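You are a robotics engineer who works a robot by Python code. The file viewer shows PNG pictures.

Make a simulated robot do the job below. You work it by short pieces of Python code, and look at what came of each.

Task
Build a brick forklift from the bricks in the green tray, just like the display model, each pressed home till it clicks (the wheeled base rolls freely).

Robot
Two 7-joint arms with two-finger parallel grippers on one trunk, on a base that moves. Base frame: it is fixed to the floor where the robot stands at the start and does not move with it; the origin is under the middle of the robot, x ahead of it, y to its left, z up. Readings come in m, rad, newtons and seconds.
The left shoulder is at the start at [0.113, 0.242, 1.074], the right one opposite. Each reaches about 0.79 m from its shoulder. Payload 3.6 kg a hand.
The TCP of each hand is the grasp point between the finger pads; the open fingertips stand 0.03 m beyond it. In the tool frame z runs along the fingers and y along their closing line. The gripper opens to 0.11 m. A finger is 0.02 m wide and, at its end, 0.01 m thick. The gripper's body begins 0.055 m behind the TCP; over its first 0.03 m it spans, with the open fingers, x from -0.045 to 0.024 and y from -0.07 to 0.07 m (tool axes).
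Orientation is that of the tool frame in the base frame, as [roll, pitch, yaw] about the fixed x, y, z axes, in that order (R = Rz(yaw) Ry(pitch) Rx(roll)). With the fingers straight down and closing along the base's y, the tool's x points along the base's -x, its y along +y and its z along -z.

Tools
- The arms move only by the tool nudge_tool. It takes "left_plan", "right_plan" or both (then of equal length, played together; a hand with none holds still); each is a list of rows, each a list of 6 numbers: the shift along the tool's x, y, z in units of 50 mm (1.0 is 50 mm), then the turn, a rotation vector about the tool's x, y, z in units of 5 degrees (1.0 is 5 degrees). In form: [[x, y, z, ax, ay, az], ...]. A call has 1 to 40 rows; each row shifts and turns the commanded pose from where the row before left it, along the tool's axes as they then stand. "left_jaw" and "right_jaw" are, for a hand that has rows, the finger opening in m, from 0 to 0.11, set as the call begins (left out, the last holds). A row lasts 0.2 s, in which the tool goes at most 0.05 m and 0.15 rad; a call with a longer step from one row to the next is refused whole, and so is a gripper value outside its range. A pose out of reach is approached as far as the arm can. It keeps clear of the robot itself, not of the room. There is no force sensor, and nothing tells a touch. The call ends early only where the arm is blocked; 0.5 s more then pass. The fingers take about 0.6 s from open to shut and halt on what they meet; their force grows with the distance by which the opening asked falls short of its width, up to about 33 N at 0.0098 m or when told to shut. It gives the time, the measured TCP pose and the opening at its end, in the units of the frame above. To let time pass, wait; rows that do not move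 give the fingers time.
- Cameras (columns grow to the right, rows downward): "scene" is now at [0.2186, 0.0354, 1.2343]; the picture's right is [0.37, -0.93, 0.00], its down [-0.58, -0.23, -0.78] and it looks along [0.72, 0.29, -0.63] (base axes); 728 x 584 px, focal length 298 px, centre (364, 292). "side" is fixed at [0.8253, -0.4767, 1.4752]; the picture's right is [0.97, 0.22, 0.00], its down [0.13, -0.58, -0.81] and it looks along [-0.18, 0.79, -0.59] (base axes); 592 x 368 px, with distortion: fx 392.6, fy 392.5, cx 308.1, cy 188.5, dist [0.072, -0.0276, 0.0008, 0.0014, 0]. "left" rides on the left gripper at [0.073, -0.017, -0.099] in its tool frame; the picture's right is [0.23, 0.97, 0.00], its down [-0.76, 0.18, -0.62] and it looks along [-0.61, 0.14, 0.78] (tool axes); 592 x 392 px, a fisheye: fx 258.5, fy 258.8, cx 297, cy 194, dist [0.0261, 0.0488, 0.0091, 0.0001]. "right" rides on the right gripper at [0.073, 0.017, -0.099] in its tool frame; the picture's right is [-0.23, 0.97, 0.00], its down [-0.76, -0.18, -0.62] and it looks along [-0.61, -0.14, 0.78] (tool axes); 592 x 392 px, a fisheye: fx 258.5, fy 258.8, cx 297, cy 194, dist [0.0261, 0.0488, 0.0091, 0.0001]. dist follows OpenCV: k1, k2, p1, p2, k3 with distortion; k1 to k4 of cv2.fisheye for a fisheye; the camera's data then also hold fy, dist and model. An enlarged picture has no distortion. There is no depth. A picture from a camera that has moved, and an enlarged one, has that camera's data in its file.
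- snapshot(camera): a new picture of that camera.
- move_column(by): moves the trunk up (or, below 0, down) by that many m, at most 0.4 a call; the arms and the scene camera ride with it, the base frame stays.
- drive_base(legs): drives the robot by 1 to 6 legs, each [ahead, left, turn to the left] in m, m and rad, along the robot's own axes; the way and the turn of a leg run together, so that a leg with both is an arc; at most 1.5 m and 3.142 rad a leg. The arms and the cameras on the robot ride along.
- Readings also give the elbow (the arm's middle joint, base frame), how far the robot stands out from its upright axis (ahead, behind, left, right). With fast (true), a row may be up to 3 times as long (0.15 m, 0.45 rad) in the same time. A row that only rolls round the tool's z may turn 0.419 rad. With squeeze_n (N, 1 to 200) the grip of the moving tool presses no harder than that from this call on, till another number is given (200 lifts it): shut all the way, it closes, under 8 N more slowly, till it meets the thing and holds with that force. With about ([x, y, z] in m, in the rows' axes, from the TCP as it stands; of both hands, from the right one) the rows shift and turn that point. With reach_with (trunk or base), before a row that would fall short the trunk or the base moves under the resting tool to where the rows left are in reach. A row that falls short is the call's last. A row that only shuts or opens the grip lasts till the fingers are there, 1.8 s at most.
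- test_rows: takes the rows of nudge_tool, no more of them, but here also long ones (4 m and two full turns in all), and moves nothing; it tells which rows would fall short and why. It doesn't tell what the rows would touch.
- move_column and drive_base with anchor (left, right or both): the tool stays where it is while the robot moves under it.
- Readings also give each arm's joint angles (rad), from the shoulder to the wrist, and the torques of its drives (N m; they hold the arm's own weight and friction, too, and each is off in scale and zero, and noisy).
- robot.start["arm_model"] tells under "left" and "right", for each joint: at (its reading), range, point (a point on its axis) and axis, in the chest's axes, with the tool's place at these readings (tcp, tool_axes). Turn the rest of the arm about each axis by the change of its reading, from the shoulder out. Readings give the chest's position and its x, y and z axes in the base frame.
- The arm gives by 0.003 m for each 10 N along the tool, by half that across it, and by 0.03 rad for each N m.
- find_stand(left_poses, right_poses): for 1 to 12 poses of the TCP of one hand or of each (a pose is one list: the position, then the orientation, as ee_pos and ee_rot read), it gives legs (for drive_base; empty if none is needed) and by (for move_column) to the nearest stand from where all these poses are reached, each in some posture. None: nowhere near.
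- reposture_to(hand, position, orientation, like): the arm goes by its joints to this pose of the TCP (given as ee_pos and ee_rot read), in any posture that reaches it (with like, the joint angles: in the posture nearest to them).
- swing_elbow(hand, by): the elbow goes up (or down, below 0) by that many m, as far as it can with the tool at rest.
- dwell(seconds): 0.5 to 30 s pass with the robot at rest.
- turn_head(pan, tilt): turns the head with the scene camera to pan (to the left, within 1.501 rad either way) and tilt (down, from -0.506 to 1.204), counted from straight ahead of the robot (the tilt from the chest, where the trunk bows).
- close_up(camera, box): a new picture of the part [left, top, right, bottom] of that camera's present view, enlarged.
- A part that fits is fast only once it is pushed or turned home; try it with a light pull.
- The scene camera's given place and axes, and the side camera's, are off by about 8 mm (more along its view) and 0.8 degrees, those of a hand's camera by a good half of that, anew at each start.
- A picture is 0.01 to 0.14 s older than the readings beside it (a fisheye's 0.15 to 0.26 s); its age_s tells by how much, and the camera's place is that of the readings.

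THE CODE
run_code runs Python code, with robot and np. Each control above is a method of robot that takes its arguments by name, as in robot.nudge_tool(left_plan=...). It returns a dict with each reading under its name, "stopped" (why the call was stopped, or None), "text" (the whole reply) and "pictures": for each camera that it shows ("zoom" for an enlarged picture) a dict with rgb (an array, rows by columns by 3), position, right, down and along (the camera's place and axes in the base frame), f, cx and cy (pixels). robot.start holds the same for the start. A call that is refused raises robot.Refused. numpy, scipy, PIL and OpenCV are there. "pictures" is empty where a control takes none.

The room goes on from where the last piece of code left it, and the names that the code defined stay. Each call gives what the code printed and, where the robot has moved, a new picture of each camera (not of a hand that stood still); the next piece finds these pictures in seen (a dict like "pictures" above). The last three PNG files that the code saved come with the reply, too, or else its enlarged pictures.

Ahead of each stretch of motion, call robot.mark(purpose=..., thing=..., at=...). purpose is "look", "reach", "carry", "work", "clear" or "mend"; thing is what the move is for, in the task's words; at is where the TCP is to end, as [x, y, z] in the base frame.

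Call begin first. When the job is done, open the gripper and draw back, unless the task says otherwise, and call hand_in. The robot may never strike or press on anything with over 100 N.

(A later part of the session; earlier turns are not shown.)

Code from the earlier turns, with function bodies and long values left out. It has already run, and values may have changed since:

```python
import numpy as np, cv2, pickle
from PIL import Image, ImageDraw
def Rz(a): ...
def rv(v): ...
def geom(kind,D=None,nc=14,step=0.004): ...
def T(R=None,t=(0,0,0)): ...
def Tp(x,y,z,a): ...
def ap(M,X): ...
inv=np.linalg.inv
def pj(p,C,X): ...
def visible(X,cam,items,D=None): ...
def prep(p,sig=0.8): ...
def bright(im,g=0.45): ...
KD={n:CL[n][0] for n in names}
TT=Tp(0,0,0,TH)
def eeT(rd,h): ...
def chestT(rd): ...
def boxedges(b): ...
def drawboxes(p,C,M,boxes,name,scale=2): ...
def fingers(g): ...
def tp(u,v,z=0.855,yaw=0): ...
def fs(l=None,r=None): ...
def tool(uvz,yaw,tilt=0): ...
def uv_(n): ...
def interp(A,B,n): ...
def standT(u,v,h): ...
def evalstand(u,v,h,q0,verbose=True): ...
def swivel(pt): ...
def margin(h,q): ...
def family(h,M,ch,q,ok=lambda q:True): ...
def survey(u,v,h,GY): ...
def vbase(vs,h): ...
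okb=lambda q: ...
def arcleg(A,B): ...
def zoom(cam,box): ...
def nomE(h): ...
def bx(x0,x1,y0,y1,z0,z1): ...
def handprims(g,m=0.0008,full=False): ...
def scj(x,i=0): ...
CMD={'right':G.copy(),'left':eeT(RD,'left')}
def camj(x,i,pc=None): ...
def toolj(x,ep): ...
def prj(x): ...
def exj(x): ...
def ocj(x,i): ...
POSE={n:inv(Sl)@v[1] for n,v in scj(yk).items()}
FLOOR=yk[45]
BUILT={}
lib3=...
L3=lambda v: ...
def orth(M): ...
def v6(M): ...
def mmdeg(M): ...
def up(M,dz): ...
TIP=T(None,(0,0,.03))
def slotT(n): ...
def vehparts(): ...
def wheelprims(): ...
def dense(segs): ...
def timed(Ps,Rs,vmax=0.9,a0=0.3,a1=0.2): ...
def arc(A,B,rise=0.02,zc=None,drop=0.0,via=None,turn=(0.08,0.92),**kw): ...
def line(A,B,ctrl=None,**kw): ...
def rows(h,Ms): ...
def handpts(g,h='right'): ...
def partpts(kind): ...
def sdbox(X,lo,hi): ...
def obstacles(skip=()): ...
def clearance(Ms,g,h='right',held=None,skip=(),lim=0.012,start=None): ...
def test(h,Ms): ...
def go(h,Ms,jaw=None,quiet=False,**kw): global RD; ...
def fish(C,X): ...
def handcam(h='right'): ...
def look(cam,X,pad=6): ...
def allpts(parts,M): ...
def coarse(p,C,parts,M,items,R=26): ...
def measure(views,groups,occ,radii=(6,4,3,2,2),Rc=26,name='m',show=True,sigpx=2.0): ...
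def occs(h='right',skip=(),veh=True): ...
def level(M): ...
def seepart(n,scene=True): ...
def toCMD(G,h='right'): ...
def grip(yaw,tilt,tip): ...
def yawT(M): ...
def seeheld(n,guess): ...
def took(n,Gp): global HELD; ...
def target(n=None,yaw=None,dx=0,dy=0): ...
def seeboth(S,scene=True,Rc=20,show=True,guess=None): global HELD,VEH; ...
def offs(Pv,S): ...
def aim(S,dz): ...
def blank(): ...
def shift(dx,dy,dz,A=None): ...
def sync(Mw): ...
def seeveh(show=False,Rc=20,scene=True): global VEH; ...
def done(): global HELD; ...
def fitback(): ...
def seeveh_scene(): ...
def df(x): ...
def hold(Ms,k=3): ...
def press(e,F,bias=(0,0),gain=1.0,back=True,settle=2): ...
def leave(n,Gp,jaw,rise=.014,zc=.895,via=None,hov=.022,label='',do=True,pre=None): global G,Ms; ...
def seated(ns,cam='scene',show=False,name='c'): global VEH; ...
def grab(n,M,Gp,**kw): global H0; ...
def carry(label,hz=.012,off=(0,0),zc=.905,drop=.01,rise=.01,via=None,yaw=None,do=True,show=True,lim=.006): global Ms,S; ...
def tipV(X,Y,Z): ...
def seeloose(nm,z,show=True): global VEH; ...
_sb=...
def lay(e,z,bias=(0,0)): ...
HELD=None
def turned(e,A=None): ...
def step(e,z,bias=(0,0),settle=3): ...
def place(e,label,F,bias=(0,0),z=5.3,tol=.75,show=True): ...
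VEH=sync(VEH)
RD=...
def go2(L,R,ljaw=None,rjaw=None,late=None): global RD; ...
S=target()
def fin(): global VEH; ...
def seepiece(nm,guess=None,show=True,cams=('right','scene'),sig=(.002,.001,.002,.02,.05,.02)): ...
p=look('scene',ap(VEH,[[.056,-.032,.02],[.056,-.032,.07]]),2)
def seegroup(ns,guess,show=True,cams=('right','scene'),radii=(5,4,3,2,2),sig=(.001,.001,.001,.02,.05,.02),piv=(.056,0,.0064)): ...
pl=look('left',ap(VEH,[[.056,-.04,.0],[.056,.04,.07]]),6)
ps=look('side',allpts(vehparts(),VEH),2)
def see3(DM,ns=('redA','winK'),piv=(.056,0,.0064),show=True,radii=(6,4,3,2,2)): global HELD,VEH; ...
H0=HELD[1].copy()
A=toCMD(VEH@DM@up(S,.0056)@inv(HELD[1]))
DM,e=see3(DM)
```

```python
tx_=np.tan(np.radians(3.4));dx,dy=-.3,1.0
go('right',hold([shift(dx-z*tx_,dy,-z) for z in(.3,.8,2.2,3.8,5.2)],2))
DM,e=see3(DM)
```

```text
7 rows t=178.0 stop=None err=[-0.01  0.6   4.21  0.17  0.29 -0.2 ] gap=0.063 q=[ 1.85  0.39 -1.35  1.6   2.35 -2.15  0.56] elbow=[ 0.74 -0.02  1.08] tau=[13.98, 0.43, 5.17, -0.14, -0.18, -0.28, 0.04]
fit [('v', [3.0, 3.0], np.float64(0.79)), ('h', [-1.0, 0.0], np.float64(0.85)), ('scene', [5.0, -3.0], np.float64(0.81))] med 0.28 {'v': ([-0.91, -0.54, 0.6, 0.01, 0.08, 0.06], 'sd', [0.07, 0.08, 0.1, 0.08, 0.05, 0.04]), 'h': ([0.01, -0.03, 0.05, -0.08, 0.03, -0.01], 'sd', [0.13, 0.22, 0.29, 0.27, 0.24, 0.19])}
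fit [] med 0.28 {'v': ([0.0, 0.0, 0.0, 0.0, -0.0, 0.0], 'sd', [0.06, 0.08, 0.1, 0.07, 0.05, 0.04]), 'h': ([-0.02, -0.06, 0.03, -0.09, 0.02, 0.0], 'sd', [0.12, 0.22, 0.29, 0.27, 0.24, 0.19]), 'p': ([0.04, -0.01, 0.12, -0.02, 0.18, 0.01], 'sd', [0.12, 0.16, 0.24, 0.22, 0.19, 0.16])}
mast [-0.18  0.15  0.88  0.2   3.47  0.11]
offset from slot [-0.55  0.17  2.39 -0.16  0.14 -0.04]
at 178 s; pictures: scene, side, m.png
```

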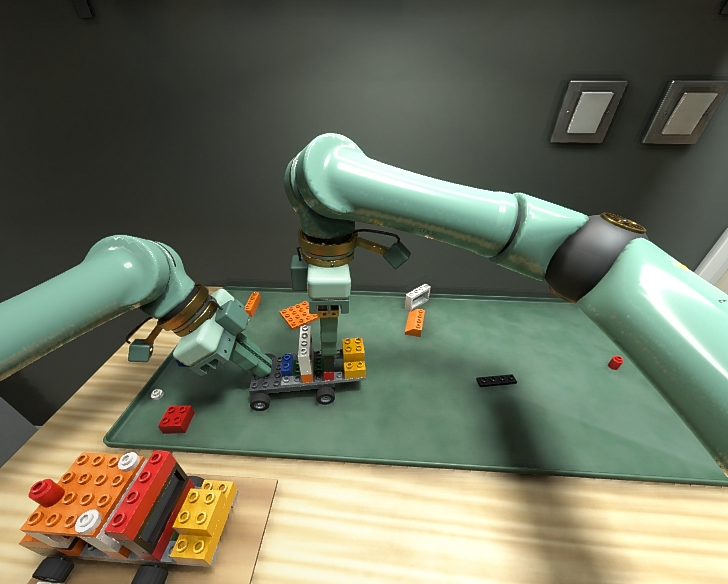

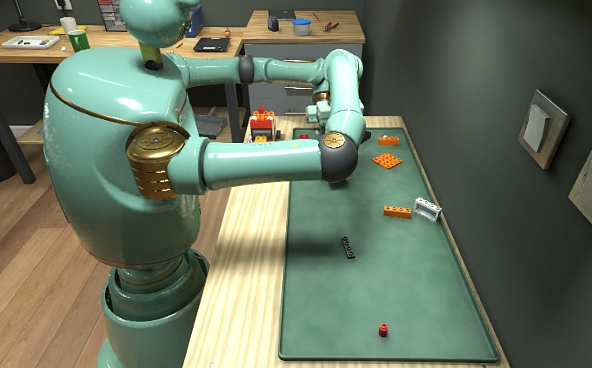

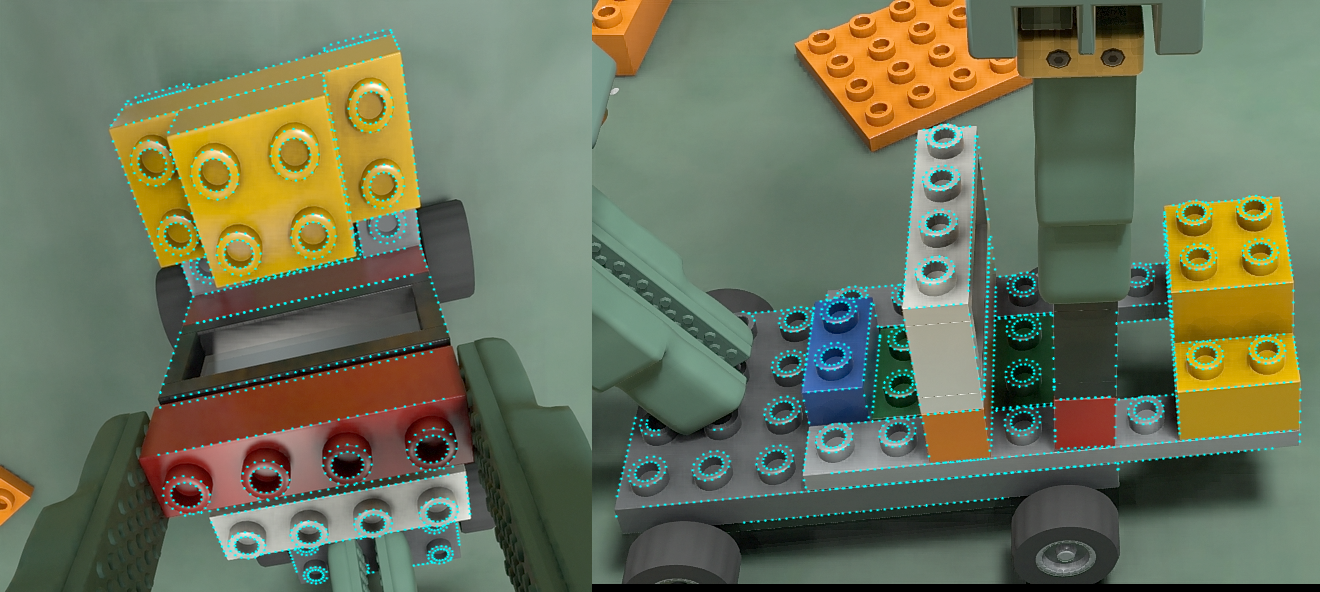

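```python
Pv=inv(VEH)@eeT(RD,'right')@HELD[1];e0=offs(Pv,S);print(e0)
c=(CMD['right']@HELD[1])[:3,3];A0=CMD['right'].copy();Rv=level(VEH)[:3,:3]
def mendpose(s,dz): return T(None,c+Rv@np.array([-e0[0]*s,-e0[1]*s*.5,dz])/1000)@T(rv(Rv@np.radians([0,-e0[4]*s,0])))@T(None,-c)@A0
# the command stands about 2 mm under the brick; home is e0[2] under the brick
home=-(e0[2]-2.0)
Ms=[mendpose(s,dz) for s,dz in[(.1,-1),(.35,-2),(.65,-3),(.9,-4),(1,-5.5),(1,home-7),(1,home-10),(1,home-10),(1,home-5),(1,home-1)]]
robot.mark(purpose='work',thing='red 1x4 brick',at=L3((VEH@S@inv(HELD[1]))[:3,3]))
go('right',hold(Ms,2))
DM,e=see3(np.eye(4),radii=(8,6,4,3,2,2));print(RD['left_joint torques'])
```

```text
offset from slot [2.91 0.11 3.2  0.04 3.61 0.07]
[2.91 0.11 3.2  0.04 3.61 0.07]
12 rows t=180.5 stop=None err=[ 0.03 -0.14  2.64  0.5   0.11 -0.16] gap=0.063 q=[ 1.88  0.35 -1.4   1.57  2.37 -2.18  0.58] elbow=[ 0.74 -0.    1.09] tau=[14.64, 0.86, 6.23, -0.24, -0.18, -0.55, 0.03]
fit [('v', [-1.0, -6.0], np.float64(0.76)), ('h', [0.0, 0.0], np.float64(0.88)), ('scene', [0.0, -2.0], np.float64(0.8))] med 0.29 {'v': ([1.31, -0.25, -0.59, 0.04, -0.13, 0.15], 'sd', [0.06, 0.07, 0.1, 0.07, 0.05, 0.04]), 'h': ([-0.04, -0.1, 0.11, -0.09, 0.03, -0.03], 'sd', [0.12, 0.22, 0.29, 0.27, 0.24, 0.19])}
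fit [] med 0.3 {'v': ([0.0, -0.0, -0.01, 0.01, -0.01, 0.0], 'sd', [0.05, 0.07, 0.1, 0.07, 0.05, 0.03]), 'h': ([-0.02, -0.09, 0.07, -0.1, 0.02, -0.01], 'sd', [0.12, 0.22, 0.29, 0.27, 0.24, 0.19]), 'p': ([-0.22, 0.04, 0.27, 0.03, 0.43, 0.08], 'sd', [0.11, 0.16, 0.23, 0.22, 0.17, 0.16])}
mast [-0.23  0.04  0.27  0.03  0.43  0.08]
offset from slot [-0.7   0.07 -0.29  0.26 -0.11 -0.14]
[8.24, 1.89, 0.02, 0.54, -1.42, -1.72, -0.27]
at 181 s; pictures: scene, right, side, m.png
```

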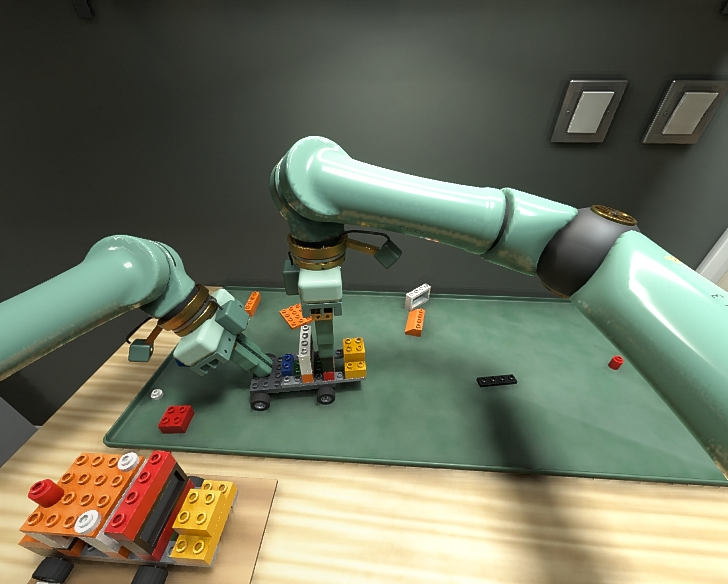

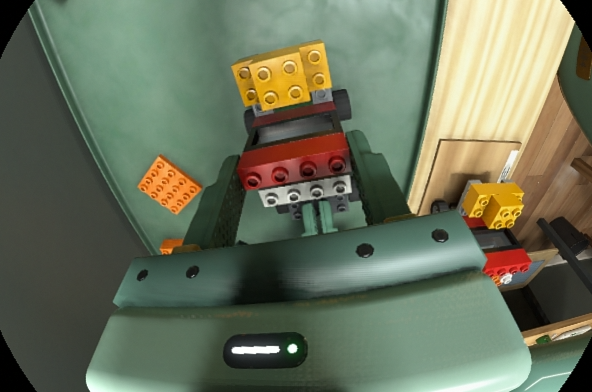

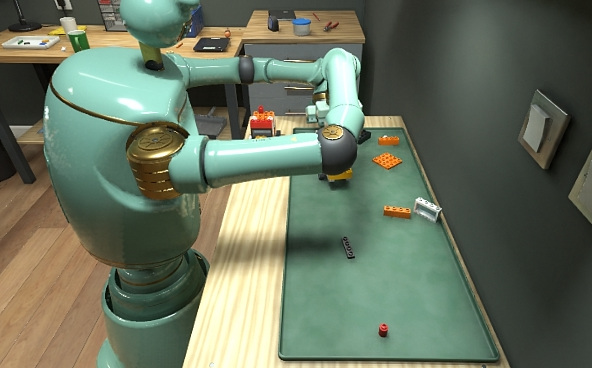

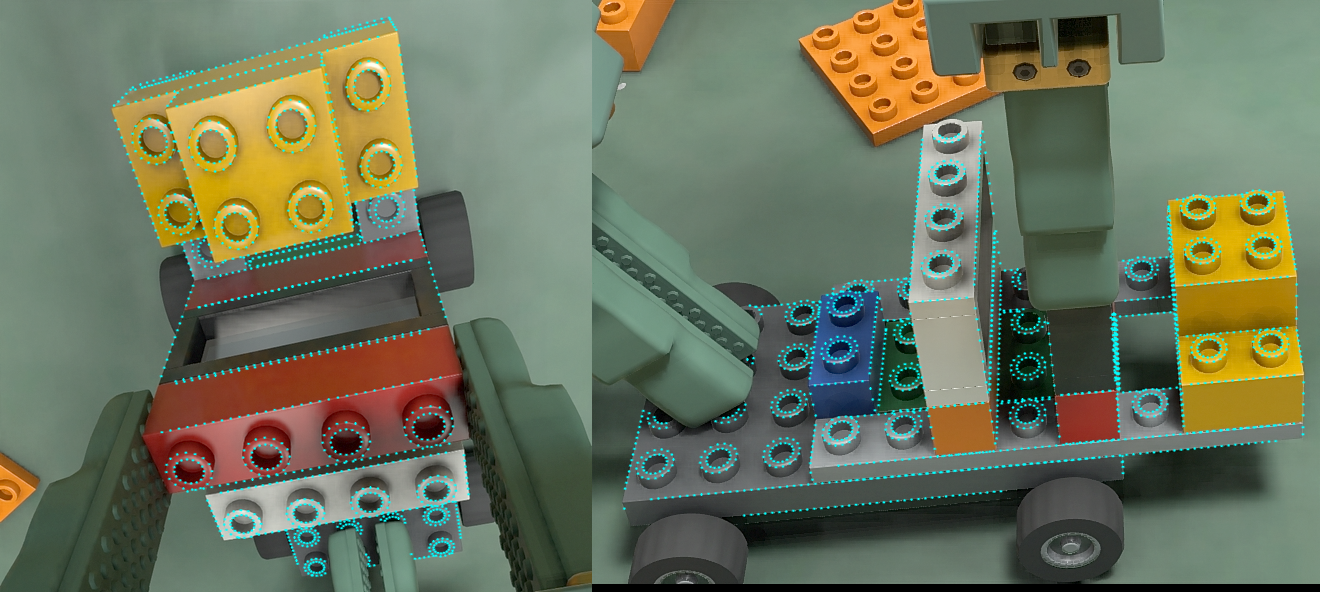

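```python
def release(jaw,label):
    robot.mark(purpose='clear',thing=label,at=L3(shift(0,0,25)[:3,3]))
    go('right',[CMD['right']],jaw=jaw,quiet=True);print('gap',RD['right_finger_gap'])
release(.076,'red 1x4 brick');fin()
BRa=Tp(*RD['robot x, y, heading'][:2],0,RD['robot x, y, heading'][2]);BM=standT(.238,.35,32);DB=BM@inv(BRa)
Rt=inv(DB)@tool((.895,.465,.975),93);Lt=tool((.60,.56,1.04),-70,28);print(ap(inv(TT),(Rt@TIP)[:3,3]),yawT(Rt),ap(inv(TT),(DB@Lt@TIP)[:3,3]))
a=(CMD['right']@TIP)[:3,3];MR=line(CMD['right'],Rt,ctrl=[a+[0,0,.045],a+[0,0,.06]])
a=(CMD['left']@TIP)[:3,3];L1=[shift(0,0,z,CMD['left']) for z in(3,8)];ML_=L1+line(L1[-1],Lt,ctrl=[a+[0,0,.05],ap(TT,[.74,.42,1.04])],a0=.5)
print(clearance(MR,.076,lim=.01),clearance(ML_[2:],.006,h='left',lim=.02))
tx=robot.test_rows(left_plan=rows('left',ML_))['text']+test('right',MR);print(tx)
if tx.count('every row')==2:
    go2(ML_,MR)
    p=seated(['redA','winK','redB','yel24','yel22'],show=True)
```

```text
gap 0.0762
[0.9072 0.1303 0.975 ] 80.6294112044046 [0.5028 0.8189 1.04  ]
{'v_redB': (np.float64(4.9), 1), 'v_redB.s': (np.float64(7.1), 1)} {'v_base': (np.float64(13.3), 0), 'v_base.s': (np.float64(9.1), 0), 'v_blue12': (np.float64(17.3), 0), 'v_blue12.s': (np.float64(19.8), 0), 'wheel': (np.float64(16.3), 0)}
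every row is in reachevery row is in reach
13 rows 184.7 None [array([-0.6, -0.4,  1. ]), array([-0.2,  0.3,  1.8])] 0.006 0.0762 tauL [11.09, -1.49, 6.19, -0.44, 0.13, 0.24, -0.13] elbowL [0.32 0.74 1.1 ]
fit [('w', [0.0, -1.0], np.float64(0.69)), ('v', [0.0, -4.0], np.float64(0.75))] med 0.32 {'w': ([0.22, 0.08, 0.13, 0.02, -0.01, -0.0], 'sd', [0.33, 0.36, 0.46, 0.08, 0.09, 0.08]), 'v': ([0.24, 0.83, 1.64, -0.06, -0.03, -0.43], 'sd', [0.06, 0.22, 0.25, 0.08, 0.06, 0.06])}
redA offset from slot [ 0.08 -0.06  0.47  0.05 -0.32 -0.09]
winK offset from slot [ 0.04 -0.09  0.56  0.1   0.34 -0.07]
redB offset from slot [ 0.15 -0.16  0.29  0.04 -0.68 -0.05]
yel24 offset from slot [ 0.06 -0.1   0.05  0.15 -0.15 -0.1 ]
yel22 offset from slot [ 0.08 -0.13  0.11  0.2  -0.29 -0.09]
veh [  0.7592   0.3371   0.8563 -79.5956]
at 185 s; pictures: scene, right, left, side, c.png
```

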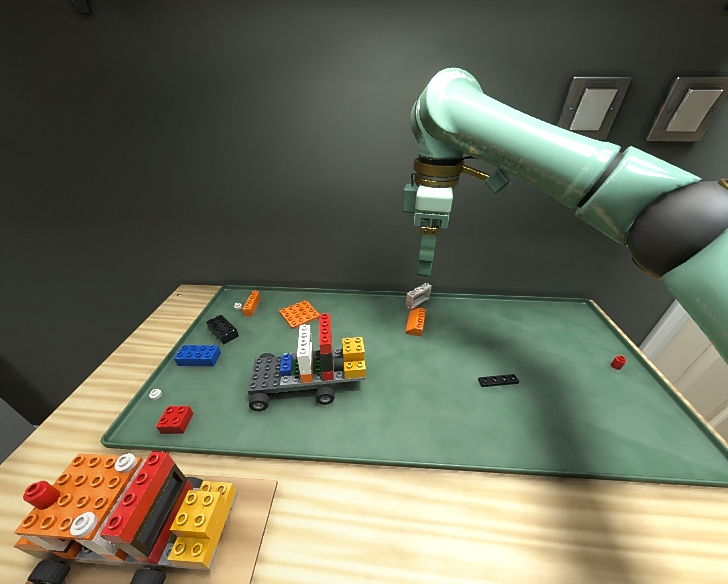

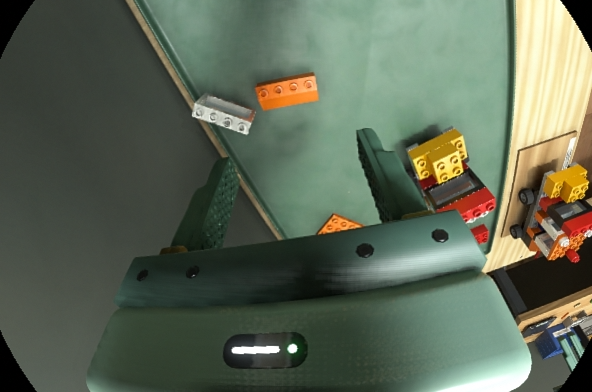

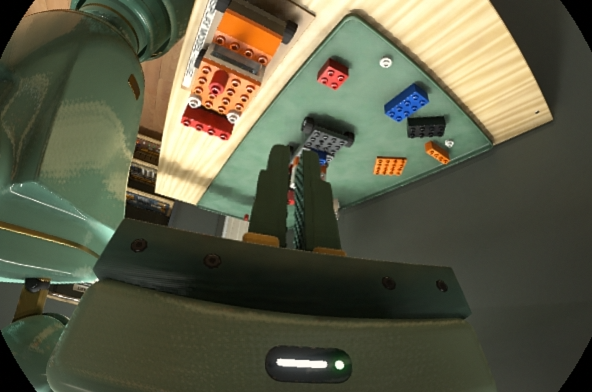

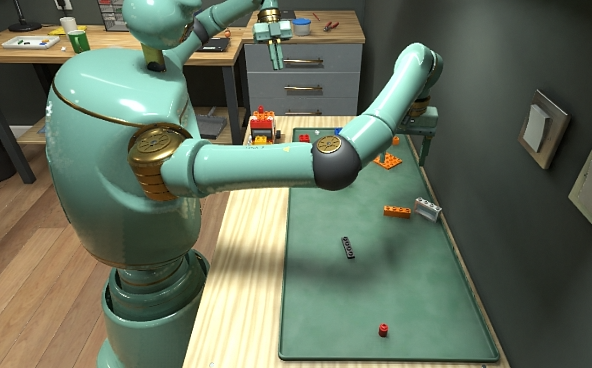

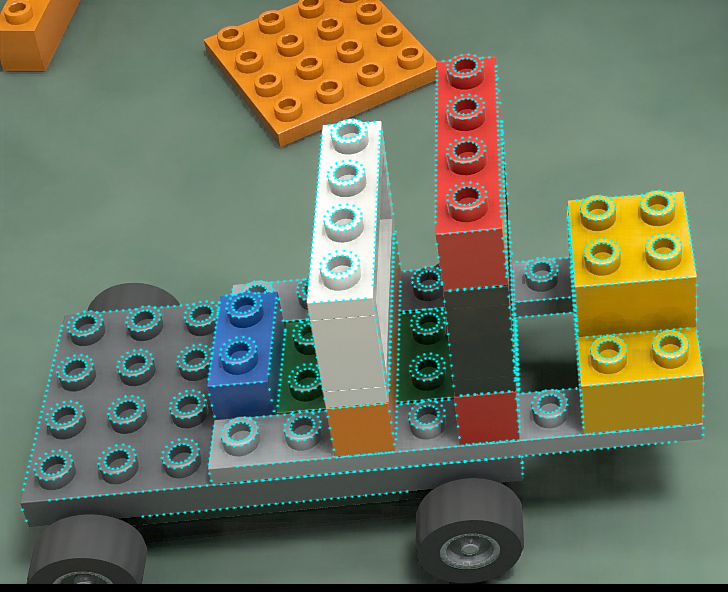

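```python
BRa=Tp(*RD['robot x, y, heading'][:2],0,RD['robot x, y, heading'][2]);leg=arcleg(BRa,BM);print(leg)
old={h:inv(eeT(RD,h))@CMD[h] for h in CMD}
robot.mark(purpose='reach',thing='orange 1x4 brick',at=L3((DB@CMD['right'])[:3,3]))
RD=robot.drive_base(legs=[leg]);print(RD['stopped'],RD['robot x, y, heading'],BM[:2,3],np.arctan2(BM[1,0],BM[0,0]))
RD=robot.turn_head(pan=-0.95,tilt=0.72)
Bn=Tp(*RD['robot x, y, heading'][:2],0,RD['robot x, y, heading'][2])
for h in CMD:
    CMD[h]=Bn@inv(BRa)@CMD[h];print(h,mmdeg(inv(CMD[h])@eeT(RD,h)),ap(inv(TT),(CMD[h]@TIP)[:3,3]))
```

```text
[0.08090935467297328, 0.1737975697580265, 0.21590750489345967]
None [0.1547, 0.3948, 0.787] [0.1545 0.394 ] 0.7819075048934596
right [ 2.63 -0.72 -1.1  -0.21  0.11  0.18] [0.8948 0.4687 0.975 ]
left [-1.54  1.53 -0.44 -0.12  0.15  0.27] [0.5008 0.8207 1.04  ]
at 188 s; pictures: scene, right, left, side
```

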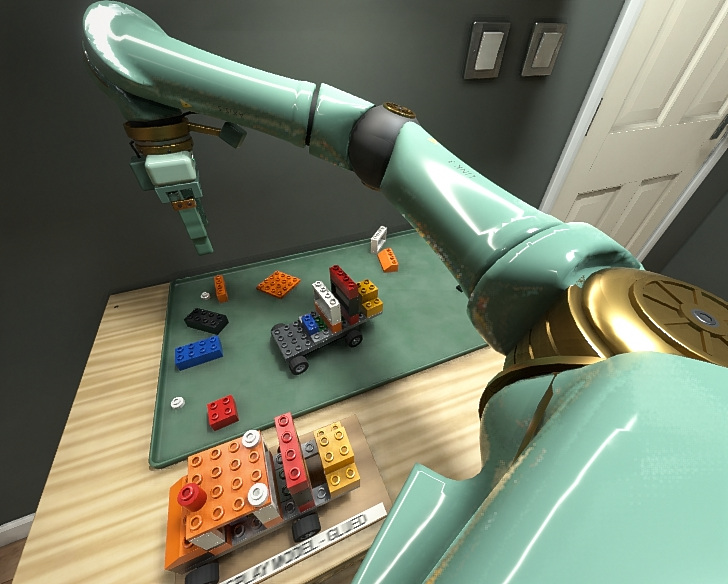

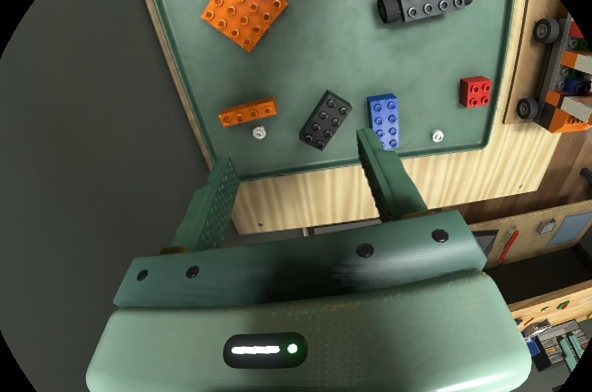

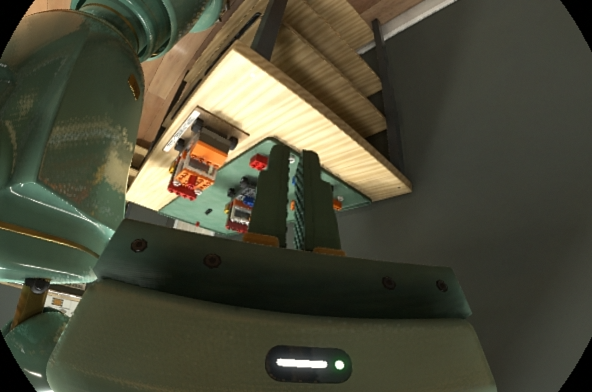

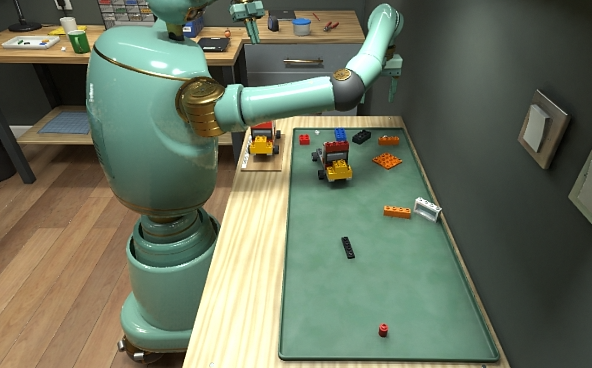

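```python
near=['orA','rpB','black24','roof','blue24'];c=T(None,POSE['black24'][:3,3]);parts={k:(KD[k],inv(c)@POSE[k]) for k in near}
o=measure([look('right',allpts(parts,c),6)],{'w':(parts,c,[.004,.004,.002,.004,.004,.006])},occs(skip=near),show=False)['w']
Tw=c@inv(o)@eeT(RD,'right');print('true vs cmd',mmdeg(inv(CMD['right'])@Tw),'vs reading',mmdeg(inv(eeT(RD,'right'))@Tw))
D_=Tw@inv(CMD['right']);ang=np.arctan2(D_[1,0],D_[0,0]);CMD['right']=T(Rz(ang)@CMD['right'][:3,:3],np.r_[Tw[:2,3],CMD['right'][2,3]])
VEH=seeveh_scene();VEH[2,3]=FLOOR+.031;print(fitback())
n='orA';Gp=grip(90,0,[0,0,.006]);G=POSE[n]@Gp;Hv=up(G,.026)
Ms=hold(line(CMD['right'],Hv,ctrl=[(Hv@TIP)[:3,3]+[0,0,.06]]),2)
print(yawT(G),len(Ms),clearance(Ms+[G],.074,lim=.03),test('right',Ms+[G]));blank()
```

```text
fit [('w', [-3.0, -2.0], np.float64(0.79))] med 0.21 {'w': ([1.54, -0.58, -0.84, 0.0, -0.02, -0.12], 'sd', [0.05, 0.05, 0.16, 0.14, 0.11, 0.03])}
true vs cmd [ 1.62  0.44 -1.93 -0.23  0.11  0.06] vs reading [-1.01  1.17 -0.82 -0.02 -0.   -0.12]
fit [('w', [1.0, -1.0], np.float64(0.7)), ('v', [0.0, -1.0], np.float64(0.73))] med 0.32 {'w': ([0.44, -0.15, -0.13, 0.02, -0.02, -0.02], 'sd', [0.41, 0.26, 0.62, 0.09, 0.09, 0.05]), 'v': ([0.12, 0.3, -0.07, -0.02, 0.06, 0.12], 'sd', [0.1, 0.22, 0.24, 0.1, 0.08, 0.09])}
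[  0.7591   0.3373   0.8548 -79.457 ]
93.17689768321463 9 {'black24': (np.float64(22.3), 9), 'black24.s': (np.float64(23.9), 9), 'orA': (np.float64(5.2), 9), 'orA.s': (np.float64(8.2), 9), 'rpB': (np.float64(28.9), 9), 'floor': (np.float64(6.0), 9), 'rim': (np.float64(13.0), 9)} every row is in reach
at 188 s; pictures: scene, side, m.png
```

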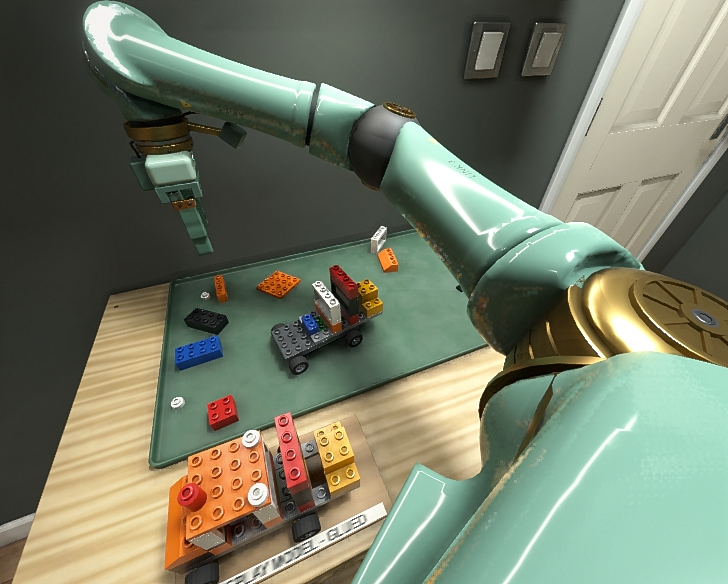

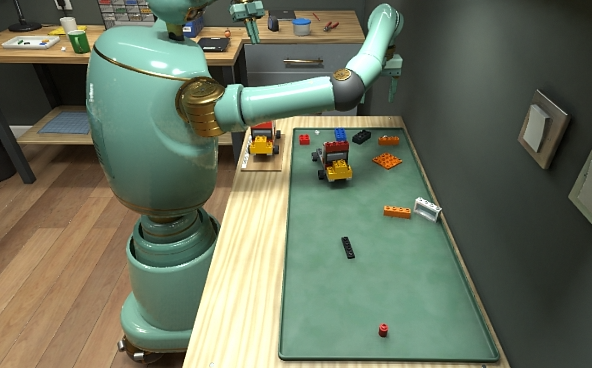

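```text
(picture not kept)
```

```python
Gp=grip(90,0,[0,.0005,.0088]);G=POSE[n]@Gp
robot.mark(purpose='reach',thing='orange 1x4 brick',at=L3(G[:3,3]))
go('right',Ms,jaw=.074);M=seepart(n);print('moved by',mmdeg(inv(POSE[n])@sync(M)))
grab(n,M,Gp);e=None
if .060<RD['right_finger_gap']<.065: e=carry('orange 1x4 brick',hz=.011,off=(-.0035,0),zc=.905,drop=.012,rise=.02,via=ap(TT,[.85,.43,0]),lim=.012)
```

```text
9 rows t=190.2 stop=None err=[ 1.34 -0.86  2.28 -0.17  0.17 -0.06] gap=0.0745 q=[ 1.72  0.5  -1.27  0.96  2.08 -2.13  0.09] elbow=[0.77 0.26 1.05] tau=[18.51, 0.66, 5.53, 1.86, 0.06, -0.08, 0.15]
fit [('p', [-7.0, 3.0], np.float64(0.94))] med 0.26 {'p': ([1.01, -0.07, 0.67, 0.06, -0.02, -0.03], 'sd', [0.07, 0.13, 0.24, 0.14, 0.16, 0.14])}
moved by [ 0.18  1.26 -1.6   0.    0.    0.03]
2 rows t=192.3 stop=None err=[ 1.66 -0.48  0.38 -0.16  0.13 -0.03] gap=0.0619 q=[ 1.68  0.49 -1.26  0.95  2.01 -2.06  0.05] elbow=[0.77 0.26 1.03] tau=[17.96, 0.62, 5.56, 1.86, 0.0, -0.05, 0.1]
fit [('h', [0.0, -1.0], np.float64(0.9))] med 0.23 {'h': ([-0.01, -0.6, 0.93, 0.05, -0.0, 0.03], 'sd', [0.18, 0.16, 0.26, 0.23, 0.42, 0.28])}
in hand off [-0.01 -0.6   0.93  0.05 -0.    0.03]
yaw 100.5 14 {'v_base': (np.float64(11.0), 10), 'v_base.s': (np.float64(6.8), 10), 'v_blue12': (np.float64(4.1), 9), 'v_blue12.s': (np.float64(7.4), 9), 'v_greyB': (np.float64(6.1), 10), 'v_greyB.s': (np.float64(7.1), 10), 'v_greyA': (np.float64(6.1), 10), 'v_greyA.s': (np.float64(7.1), 10)} every row is in reach
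14 rows t=195.2 stop=None err=[-0.16 -0.39  1.7  -0.3   0.1  -0.35] gap=0.0619 q=[ 1.76  1.08 -1.37  2.17  2.33 -2.1   0.62] elbow=[0.75 0.08 1.06] tau=[11.05, 0.21, 6.68, -0.12, 0.0, -0.03, 0.09]
fit [('v', [-2.0, 3.0], np.float64(0.76)), ('h', [0.0, 0.0], np.float64(0.9)), ('scene', [4.0, -3.0], np.float64(0.79))] med 0.34 {'v': ([-0.44, 0.61, 0.57, 0.13, 0.01, -0.15], 'sd', [0.04, 0.05, 0.07, 0.05, 0.03, 0.04]), 'h': ([0.03, -0.12, 0.12, 0.02, 0.0, -0.02], 'sd', [0.13, 0.12, 0.2, 0.25, 0.25, 0.2])}
offset from slot [-2.5  -1.07 12.25 -0.34 -0.23 -0.22]
at 195 s; pictures: scene, right, side, m.png
```

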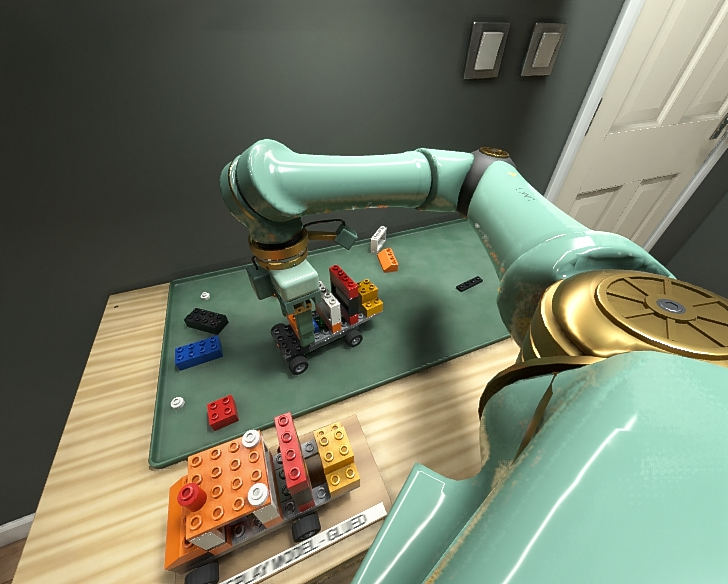

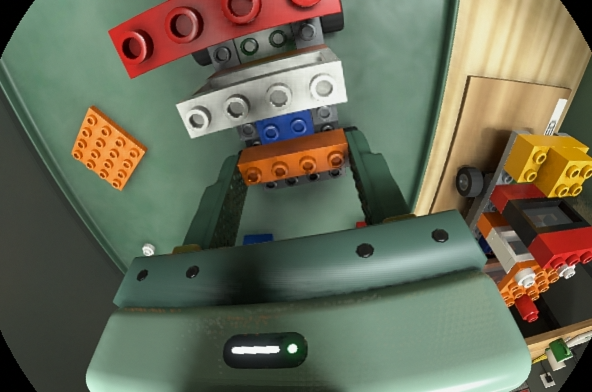

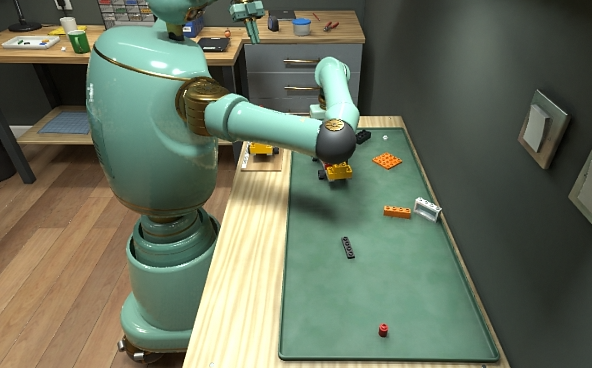

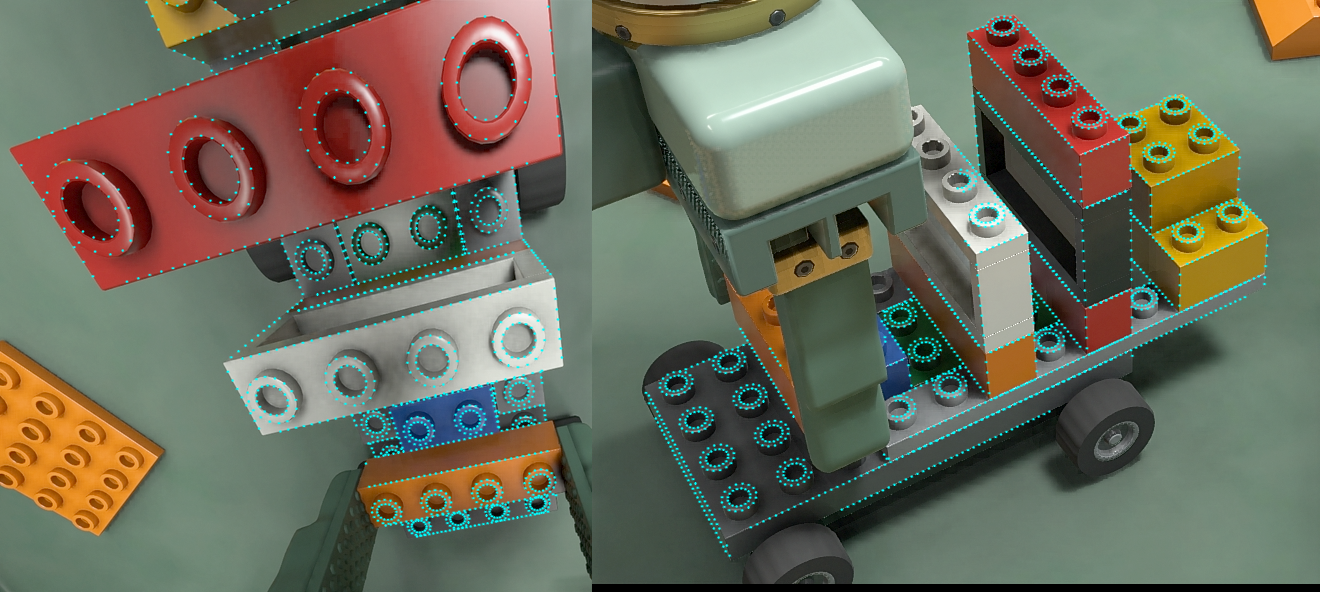

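```python
_sb2=_sb.replace("vs=[look('right',X,4)]","Xv=ap(inv(VEH),X);vs=[look('right',X[(np.abs(Xv[:,0]-S[0,3])<.05)&(Xv[:,2]<S[2,3]+.046)],4)]")
exec(_sb2)
e=seeboth(S,show=False)
e=place(e,'orange 1x4 brick',18,bias=(-.3,0))
```

```text
fit [('v', [0.0, 0.0], np.float64(0.86)), ('h', [0.0, 0.0], np.float64(0.94)), ('scene', [4.0, -2.0], np.float64(0.79))] med 0.33 {'v': ([-0.03, -0.06, 0.22, -0.01, 0.07, -0.03], 'sd', [0.04, 0.04, 0.08, 0.04, 0.03, 0.04]), 'h': ([-0.01, -0.11, 0.25, 0.0, -0.01, -0.02], 'sd', [0.1, 0.11, 0.17, 0.22, 0.23, 0.16])}
offset from slot [-2.5  -1.07 12.14 -0.32 -0.31 -0.18]
6 rows t=196.5 stop=None err=[ 1.19 -1.39  2.54 -0.3   0.1  -0.35] gap=0.0619 q=[ 1.73  1.09 -1.37  2.17  2.3  -2.09  0.6 ] elbow=[0.75 0.08 1.06] tau=[10.7, 0.51, 6.69, -0.05, 0.04, -0.08, 0.06]
fit [('v', [-3.0, -6.0], np.float64(0.55)), ('h', [0.0, 0.0], np.float64(0.94)), ('scene', [1.0, 0.0], np.float64(0.78))] med 0.33 {'v': ([1.83, 0.14, 0.92, -0.01, -0.01, -0.0], 'sd', [0.04, 0.04, 0.08, 0.05, 0.03, 0.04]), 'h': ([-0.03, -0.11, 0.25, 0.01, -0.0, -0.0], 'sd', [0.1, 0.11, 0.17, 0.22, 0.23, 0.16])}
offset from slot [-0.67  0.67  5.22 -0.32 -0.29 -0.16]
11 rows t=198.8 stop=None err=[-0.58  0.61  3.36 -0.2  -0.12 -0.23] gap=0.0619 q=[ 1.72  1.09 -1.37  2.18  2.27 -2.07  0.59] elbow=[0.75 0.08 1.05] tau=[9.85, 0.83, 6.15, -0.39, -0.24, -0.22, 0.08]
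fit [('v', [6.0, 10.0], np.float64(0.44)), ('h', [0.0, 0.0], np.float64(0.91)), ('scene', [0.0, 1.0], np.float64(0.79))] med 0.39 {'v': ([-1.25, -0.47, -0.31, -0.08, -0.13, -0.09], 'sd', [0.08, 0.05, 0.14, 0.06, 0.04, 0.06]), 'h': ([0.0, -0.08, 0.18, 0.02, -0.01, 0.03], 'sd', [0.12, 0.2, 0.26, 0.26, 0.24, 0.18])}
offset from slot [-1.55 -0.1   0.13  0.01 -0.14  0.07]
at 199 s; pictures: scene, right, side, m.png
```

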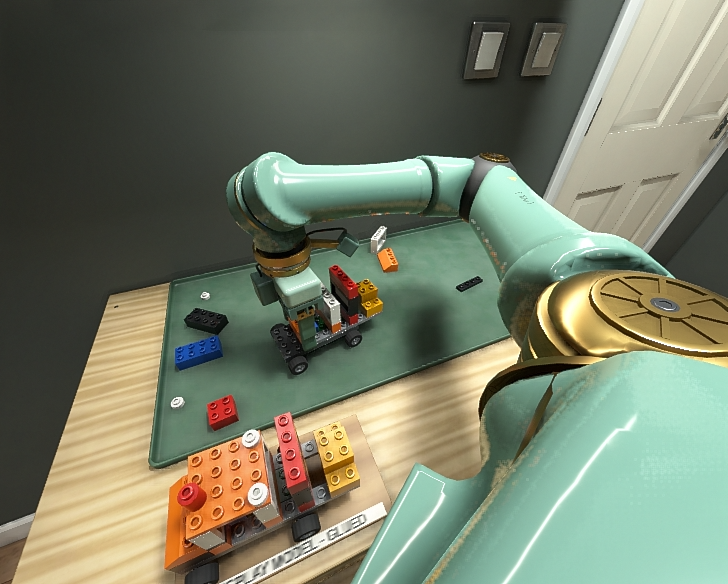

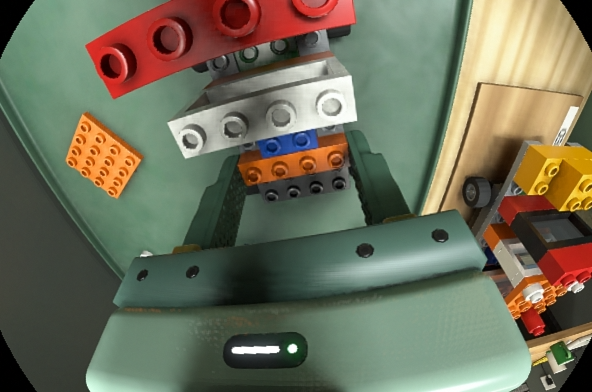

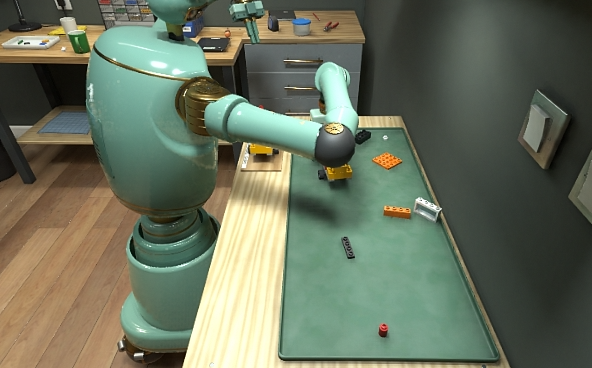

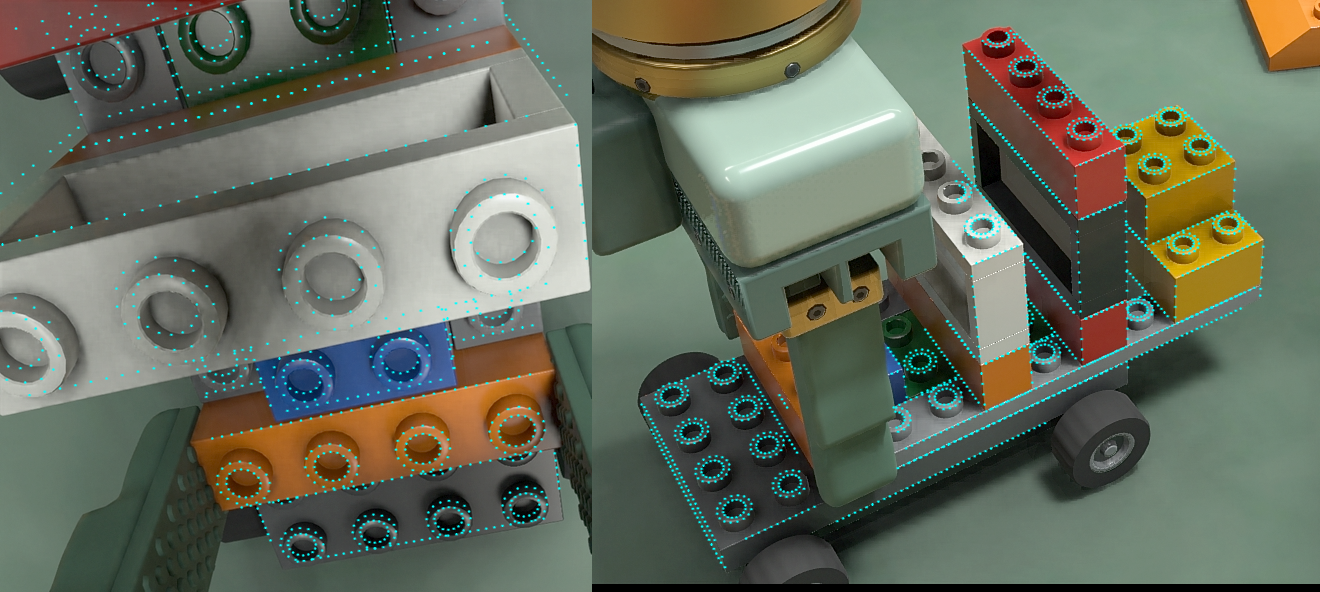

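```python
def coarse3(p,C,parts,M,items,sg):
    G=prep(p);Gs=[cv2.GaussianBlur(g,(0,0),1.3) for g in G];gx=[cv2.Sobel(g,cv2.CV_32F,1,0) for g in Gs];gy=[cv2.Sobel(g,cv2.CV_32F,0,1) for g in Gs]
    Jxx=sum(a*a for a in gx);Jyy=sum(a*a for a in gy);Jxy=sum(a*b for a,b in zip(gx,gy));nr=Jxx+Jyy+0.004;c2=(Jxx-Jyy)/nr;s2=2*Jxy/nr;h,w=c2.shape
    Xs=[];N=[]
    for k,Mi in parts.values():
        pts,tg,tag=geom(k);X=ap(M@Mi,pts);uv=pj(p,C,X);ok=((X-C[:3,3])@C[:3,2]>.03)&(uv[:,0]>0)&(uv[:,0]<w)&(uv[:,1]>0)&(uv[:,1]<h)
        if not ok.any(): continue
        ok[ok]=visible(X[ok],C[:3,3],items);t2=pj(p,C,X+1e-4*tg@(M@Mi)[:3,:3].T)-uv;Xs.append(X[ok]);N.append(np.arctan2(t2[ok,1],t2[ok,0])+np.pi/2)
    X=np.vstack(Xs);N=np.concatenate(N)
    if len(X)<15: return np.zeros(3),0
    k=np.random.default_rng(0).permutation(len(X))[:450];X=X[k];N=N[k];U=pj(p,C,X);J=np.stack([(pj(p,C,X+1e-4*M[:3,a])-U)/1e-4 for a in range(3)],-1)
    R_=np.minimum(np.array(sg[:3])*[1.5,1.5,2],.0045);ax=[np.arange(-int(r_/s_),int(r_/s_)+1)*s_ for r_,s_ in zip(R_,(.00025,.00025,.0005))]
    D=np.stack(np.meshgrid(*ax,indexing='ij'),-1).reshape(-1,3);Q=np.rint(U[None]+np.einsum('nij,kj->kni',J,D)).astype(np.int32)
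    ins=(Q[...,0]>=0)&(Q[...,0]<w)&(Q[...,1]>=0)&(Q[...,1]<h);u=np.clip(Q[...,0],0,w-1);v=np.clip(Q[...,1],0,h-1)
    S_=((c2[v,u]*np.cos(2*N)+s2[v,u]*np.sin(2*N))*ins).mean(1)-0.01*((D/np.array(sg[:3]))**2).sum(1);i=S_.argmax();return D[i],S_[i]
_m=lib3[lib3.index('def measure'):lib3.index('def occs')]
a_=_m.index("            p=views[0];C=p['C'];M=pose(x,k);sh,s=coarse");b_=_m.index("        for i in range(1,len(views)):")
_m=_m[:a_]+"            p=views[0];d_,s=coarse3(p,p['C'],groups[g][0],pose(x,k),list(scene(x).values())+occ,groups[g][2]);x[6*k:6*k+3]=d_;sco.append((g,round(float(s),2)))\n"+_m[b_:]
_m=_m.replace("sco.append((p['cam'],sh.tolist(),round(s,2)))","sco.append((p['cam'],round(float(s),2)))").replace(",'sd',(sd[6*k:6*k+6]*([1000]*3+[57.3]*3)).round(2).tolist())",")")
exec(_m)
e=seeboth(S)
```

```text
fit [('v', 0.8), ('h', 0.94), ('scene', 0.8)] med 0.33 {'v': [-1.5, -0.05, 0.36, 0.05, 0.0, 0.12], 'h': [-0.05, -0.11, 0.31, -0.01, -0.02, 0.02]}
offset from slot [-0.03 -0.05 -0.11 -0.03 -0.17 -0.07]
at 199 s; pictures: m.png
```

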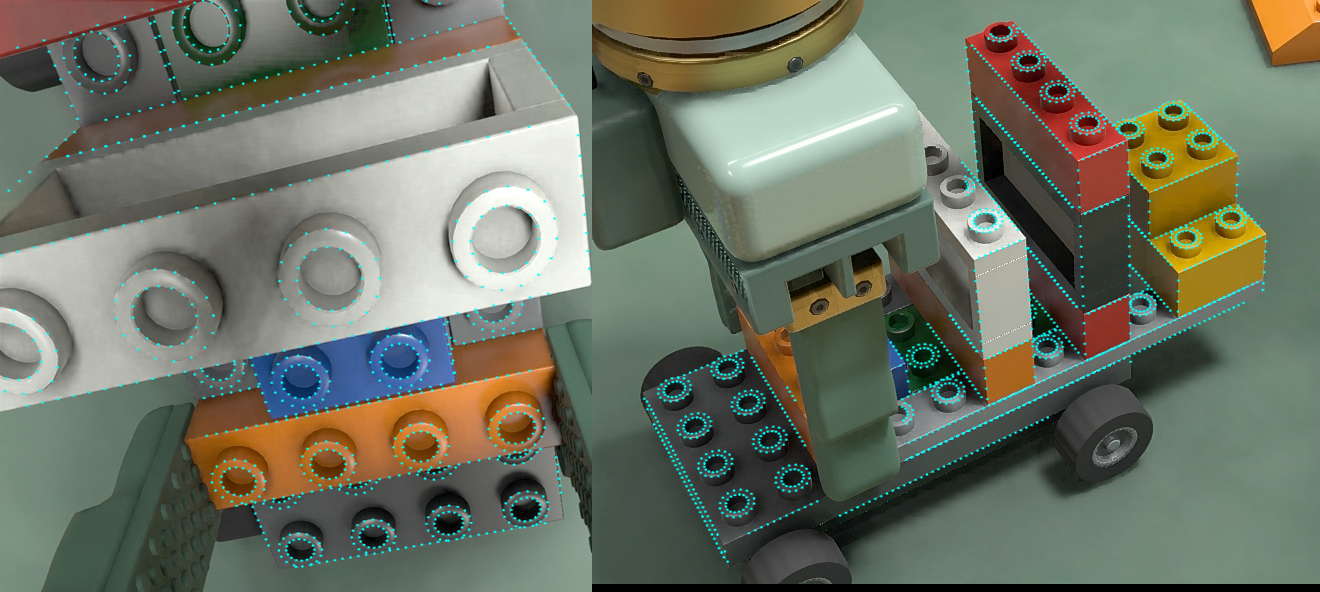

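```python
release(.075,'orange 1x4 brick');fin()
n='black24';Gp=grip(270,0,[0,0,.0055])
M=leave(n,Gp,.075,rise=.02,zc=.905,hov=.028,label='black 2x4 brick');e=None
if M is not None:
    grab(n,M,Gp)
    if .060<RD['right_finger_gap']<.065: e=carry('black 2x4 brick',hz=.011,off=(-.0035,0),zc=.90,drop=.01,rise=.028,via=ap(TT,[.80,.46,0]),lim=.005)
```

```text
gap 0.0755
yaw 140.5 13 {'v_orA': (np.float64(5.1), 1), 'v_orA.s': (np.float64(7.7), 1)} {'black24': (np.float64(5.7), 1), 'floor': (np.float64(5.5), 1)} every row is in reach
13 rows t=202.3 stop=None err=[ 0.77  0.31  0.68 -0.06 -0.04  0.06] gap=0.0755 q=[ 1.61  0.53 -1.14  1.36  2.14 -2.3  -0.3 ] elbow=[0.77 0.24 1.01] tau=[16.22, 1.05, 6.5, 2.09, -0.04, 0.0, 0.08]
fit [('p', 0.88)] med 0.4 {'p': [-0.73, 0.63, -0.64, 0.04, 0.01, 0.16]}
moved by [-0.14  0.02 -1.32  0.    0.    0.1 ]
2 rows t=204.3 stop=None err=[-0.54 -0.17  1.7  -0.16  0.08 -0.04] gap=0.0624 q=[ 1.54  0.52 -1.13  1.35  2.05 -2.24 -0.35] elbow=[0.77 0.24 1.  ] tau=[16.25, 0.49, 6.04, 2.31, -0.07, -0.01, 0.13]
fit [('h', 0.87)] med 0.51 {'h': [-0.06, -0.25, -0.32, 0.19, 0.25, 0.06]}
in hand off [-0.06 -0.25 -0.32  0.19  0.25  0.06]
yaw 100.6 14 {'v_orA': (np.float64(4.1), 9)} every row is in reach
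14 rows t=207.2 stop=None err=[ 0.05 -0.19  1.96 -0.24  0.35  0.06] gap=0.0624 q=[ 1.74  1.01 -1.36  2.14  2.33 -2.1   0.65] elbow=[0.76 0.1  1.06] tau=[11.83, 0.44, 6.75, 0.03, 0.09, -0.07, 0.06]
fit [('v', 0.85), ('h', 0.36), ('scene', 0.8)] med 0.37 {'v': [-0.57, 0.46, 1.43, -0.04, 0.11, -0.2], 'h': [0.16, 0.11, -2.98, 0.03, -0.11, 0.03]}
offset from slot [-2.58 -1.11  8.46 -0.49 -0.22  0.29]
at 207 s; pictures: scene, right, side, m.png
```

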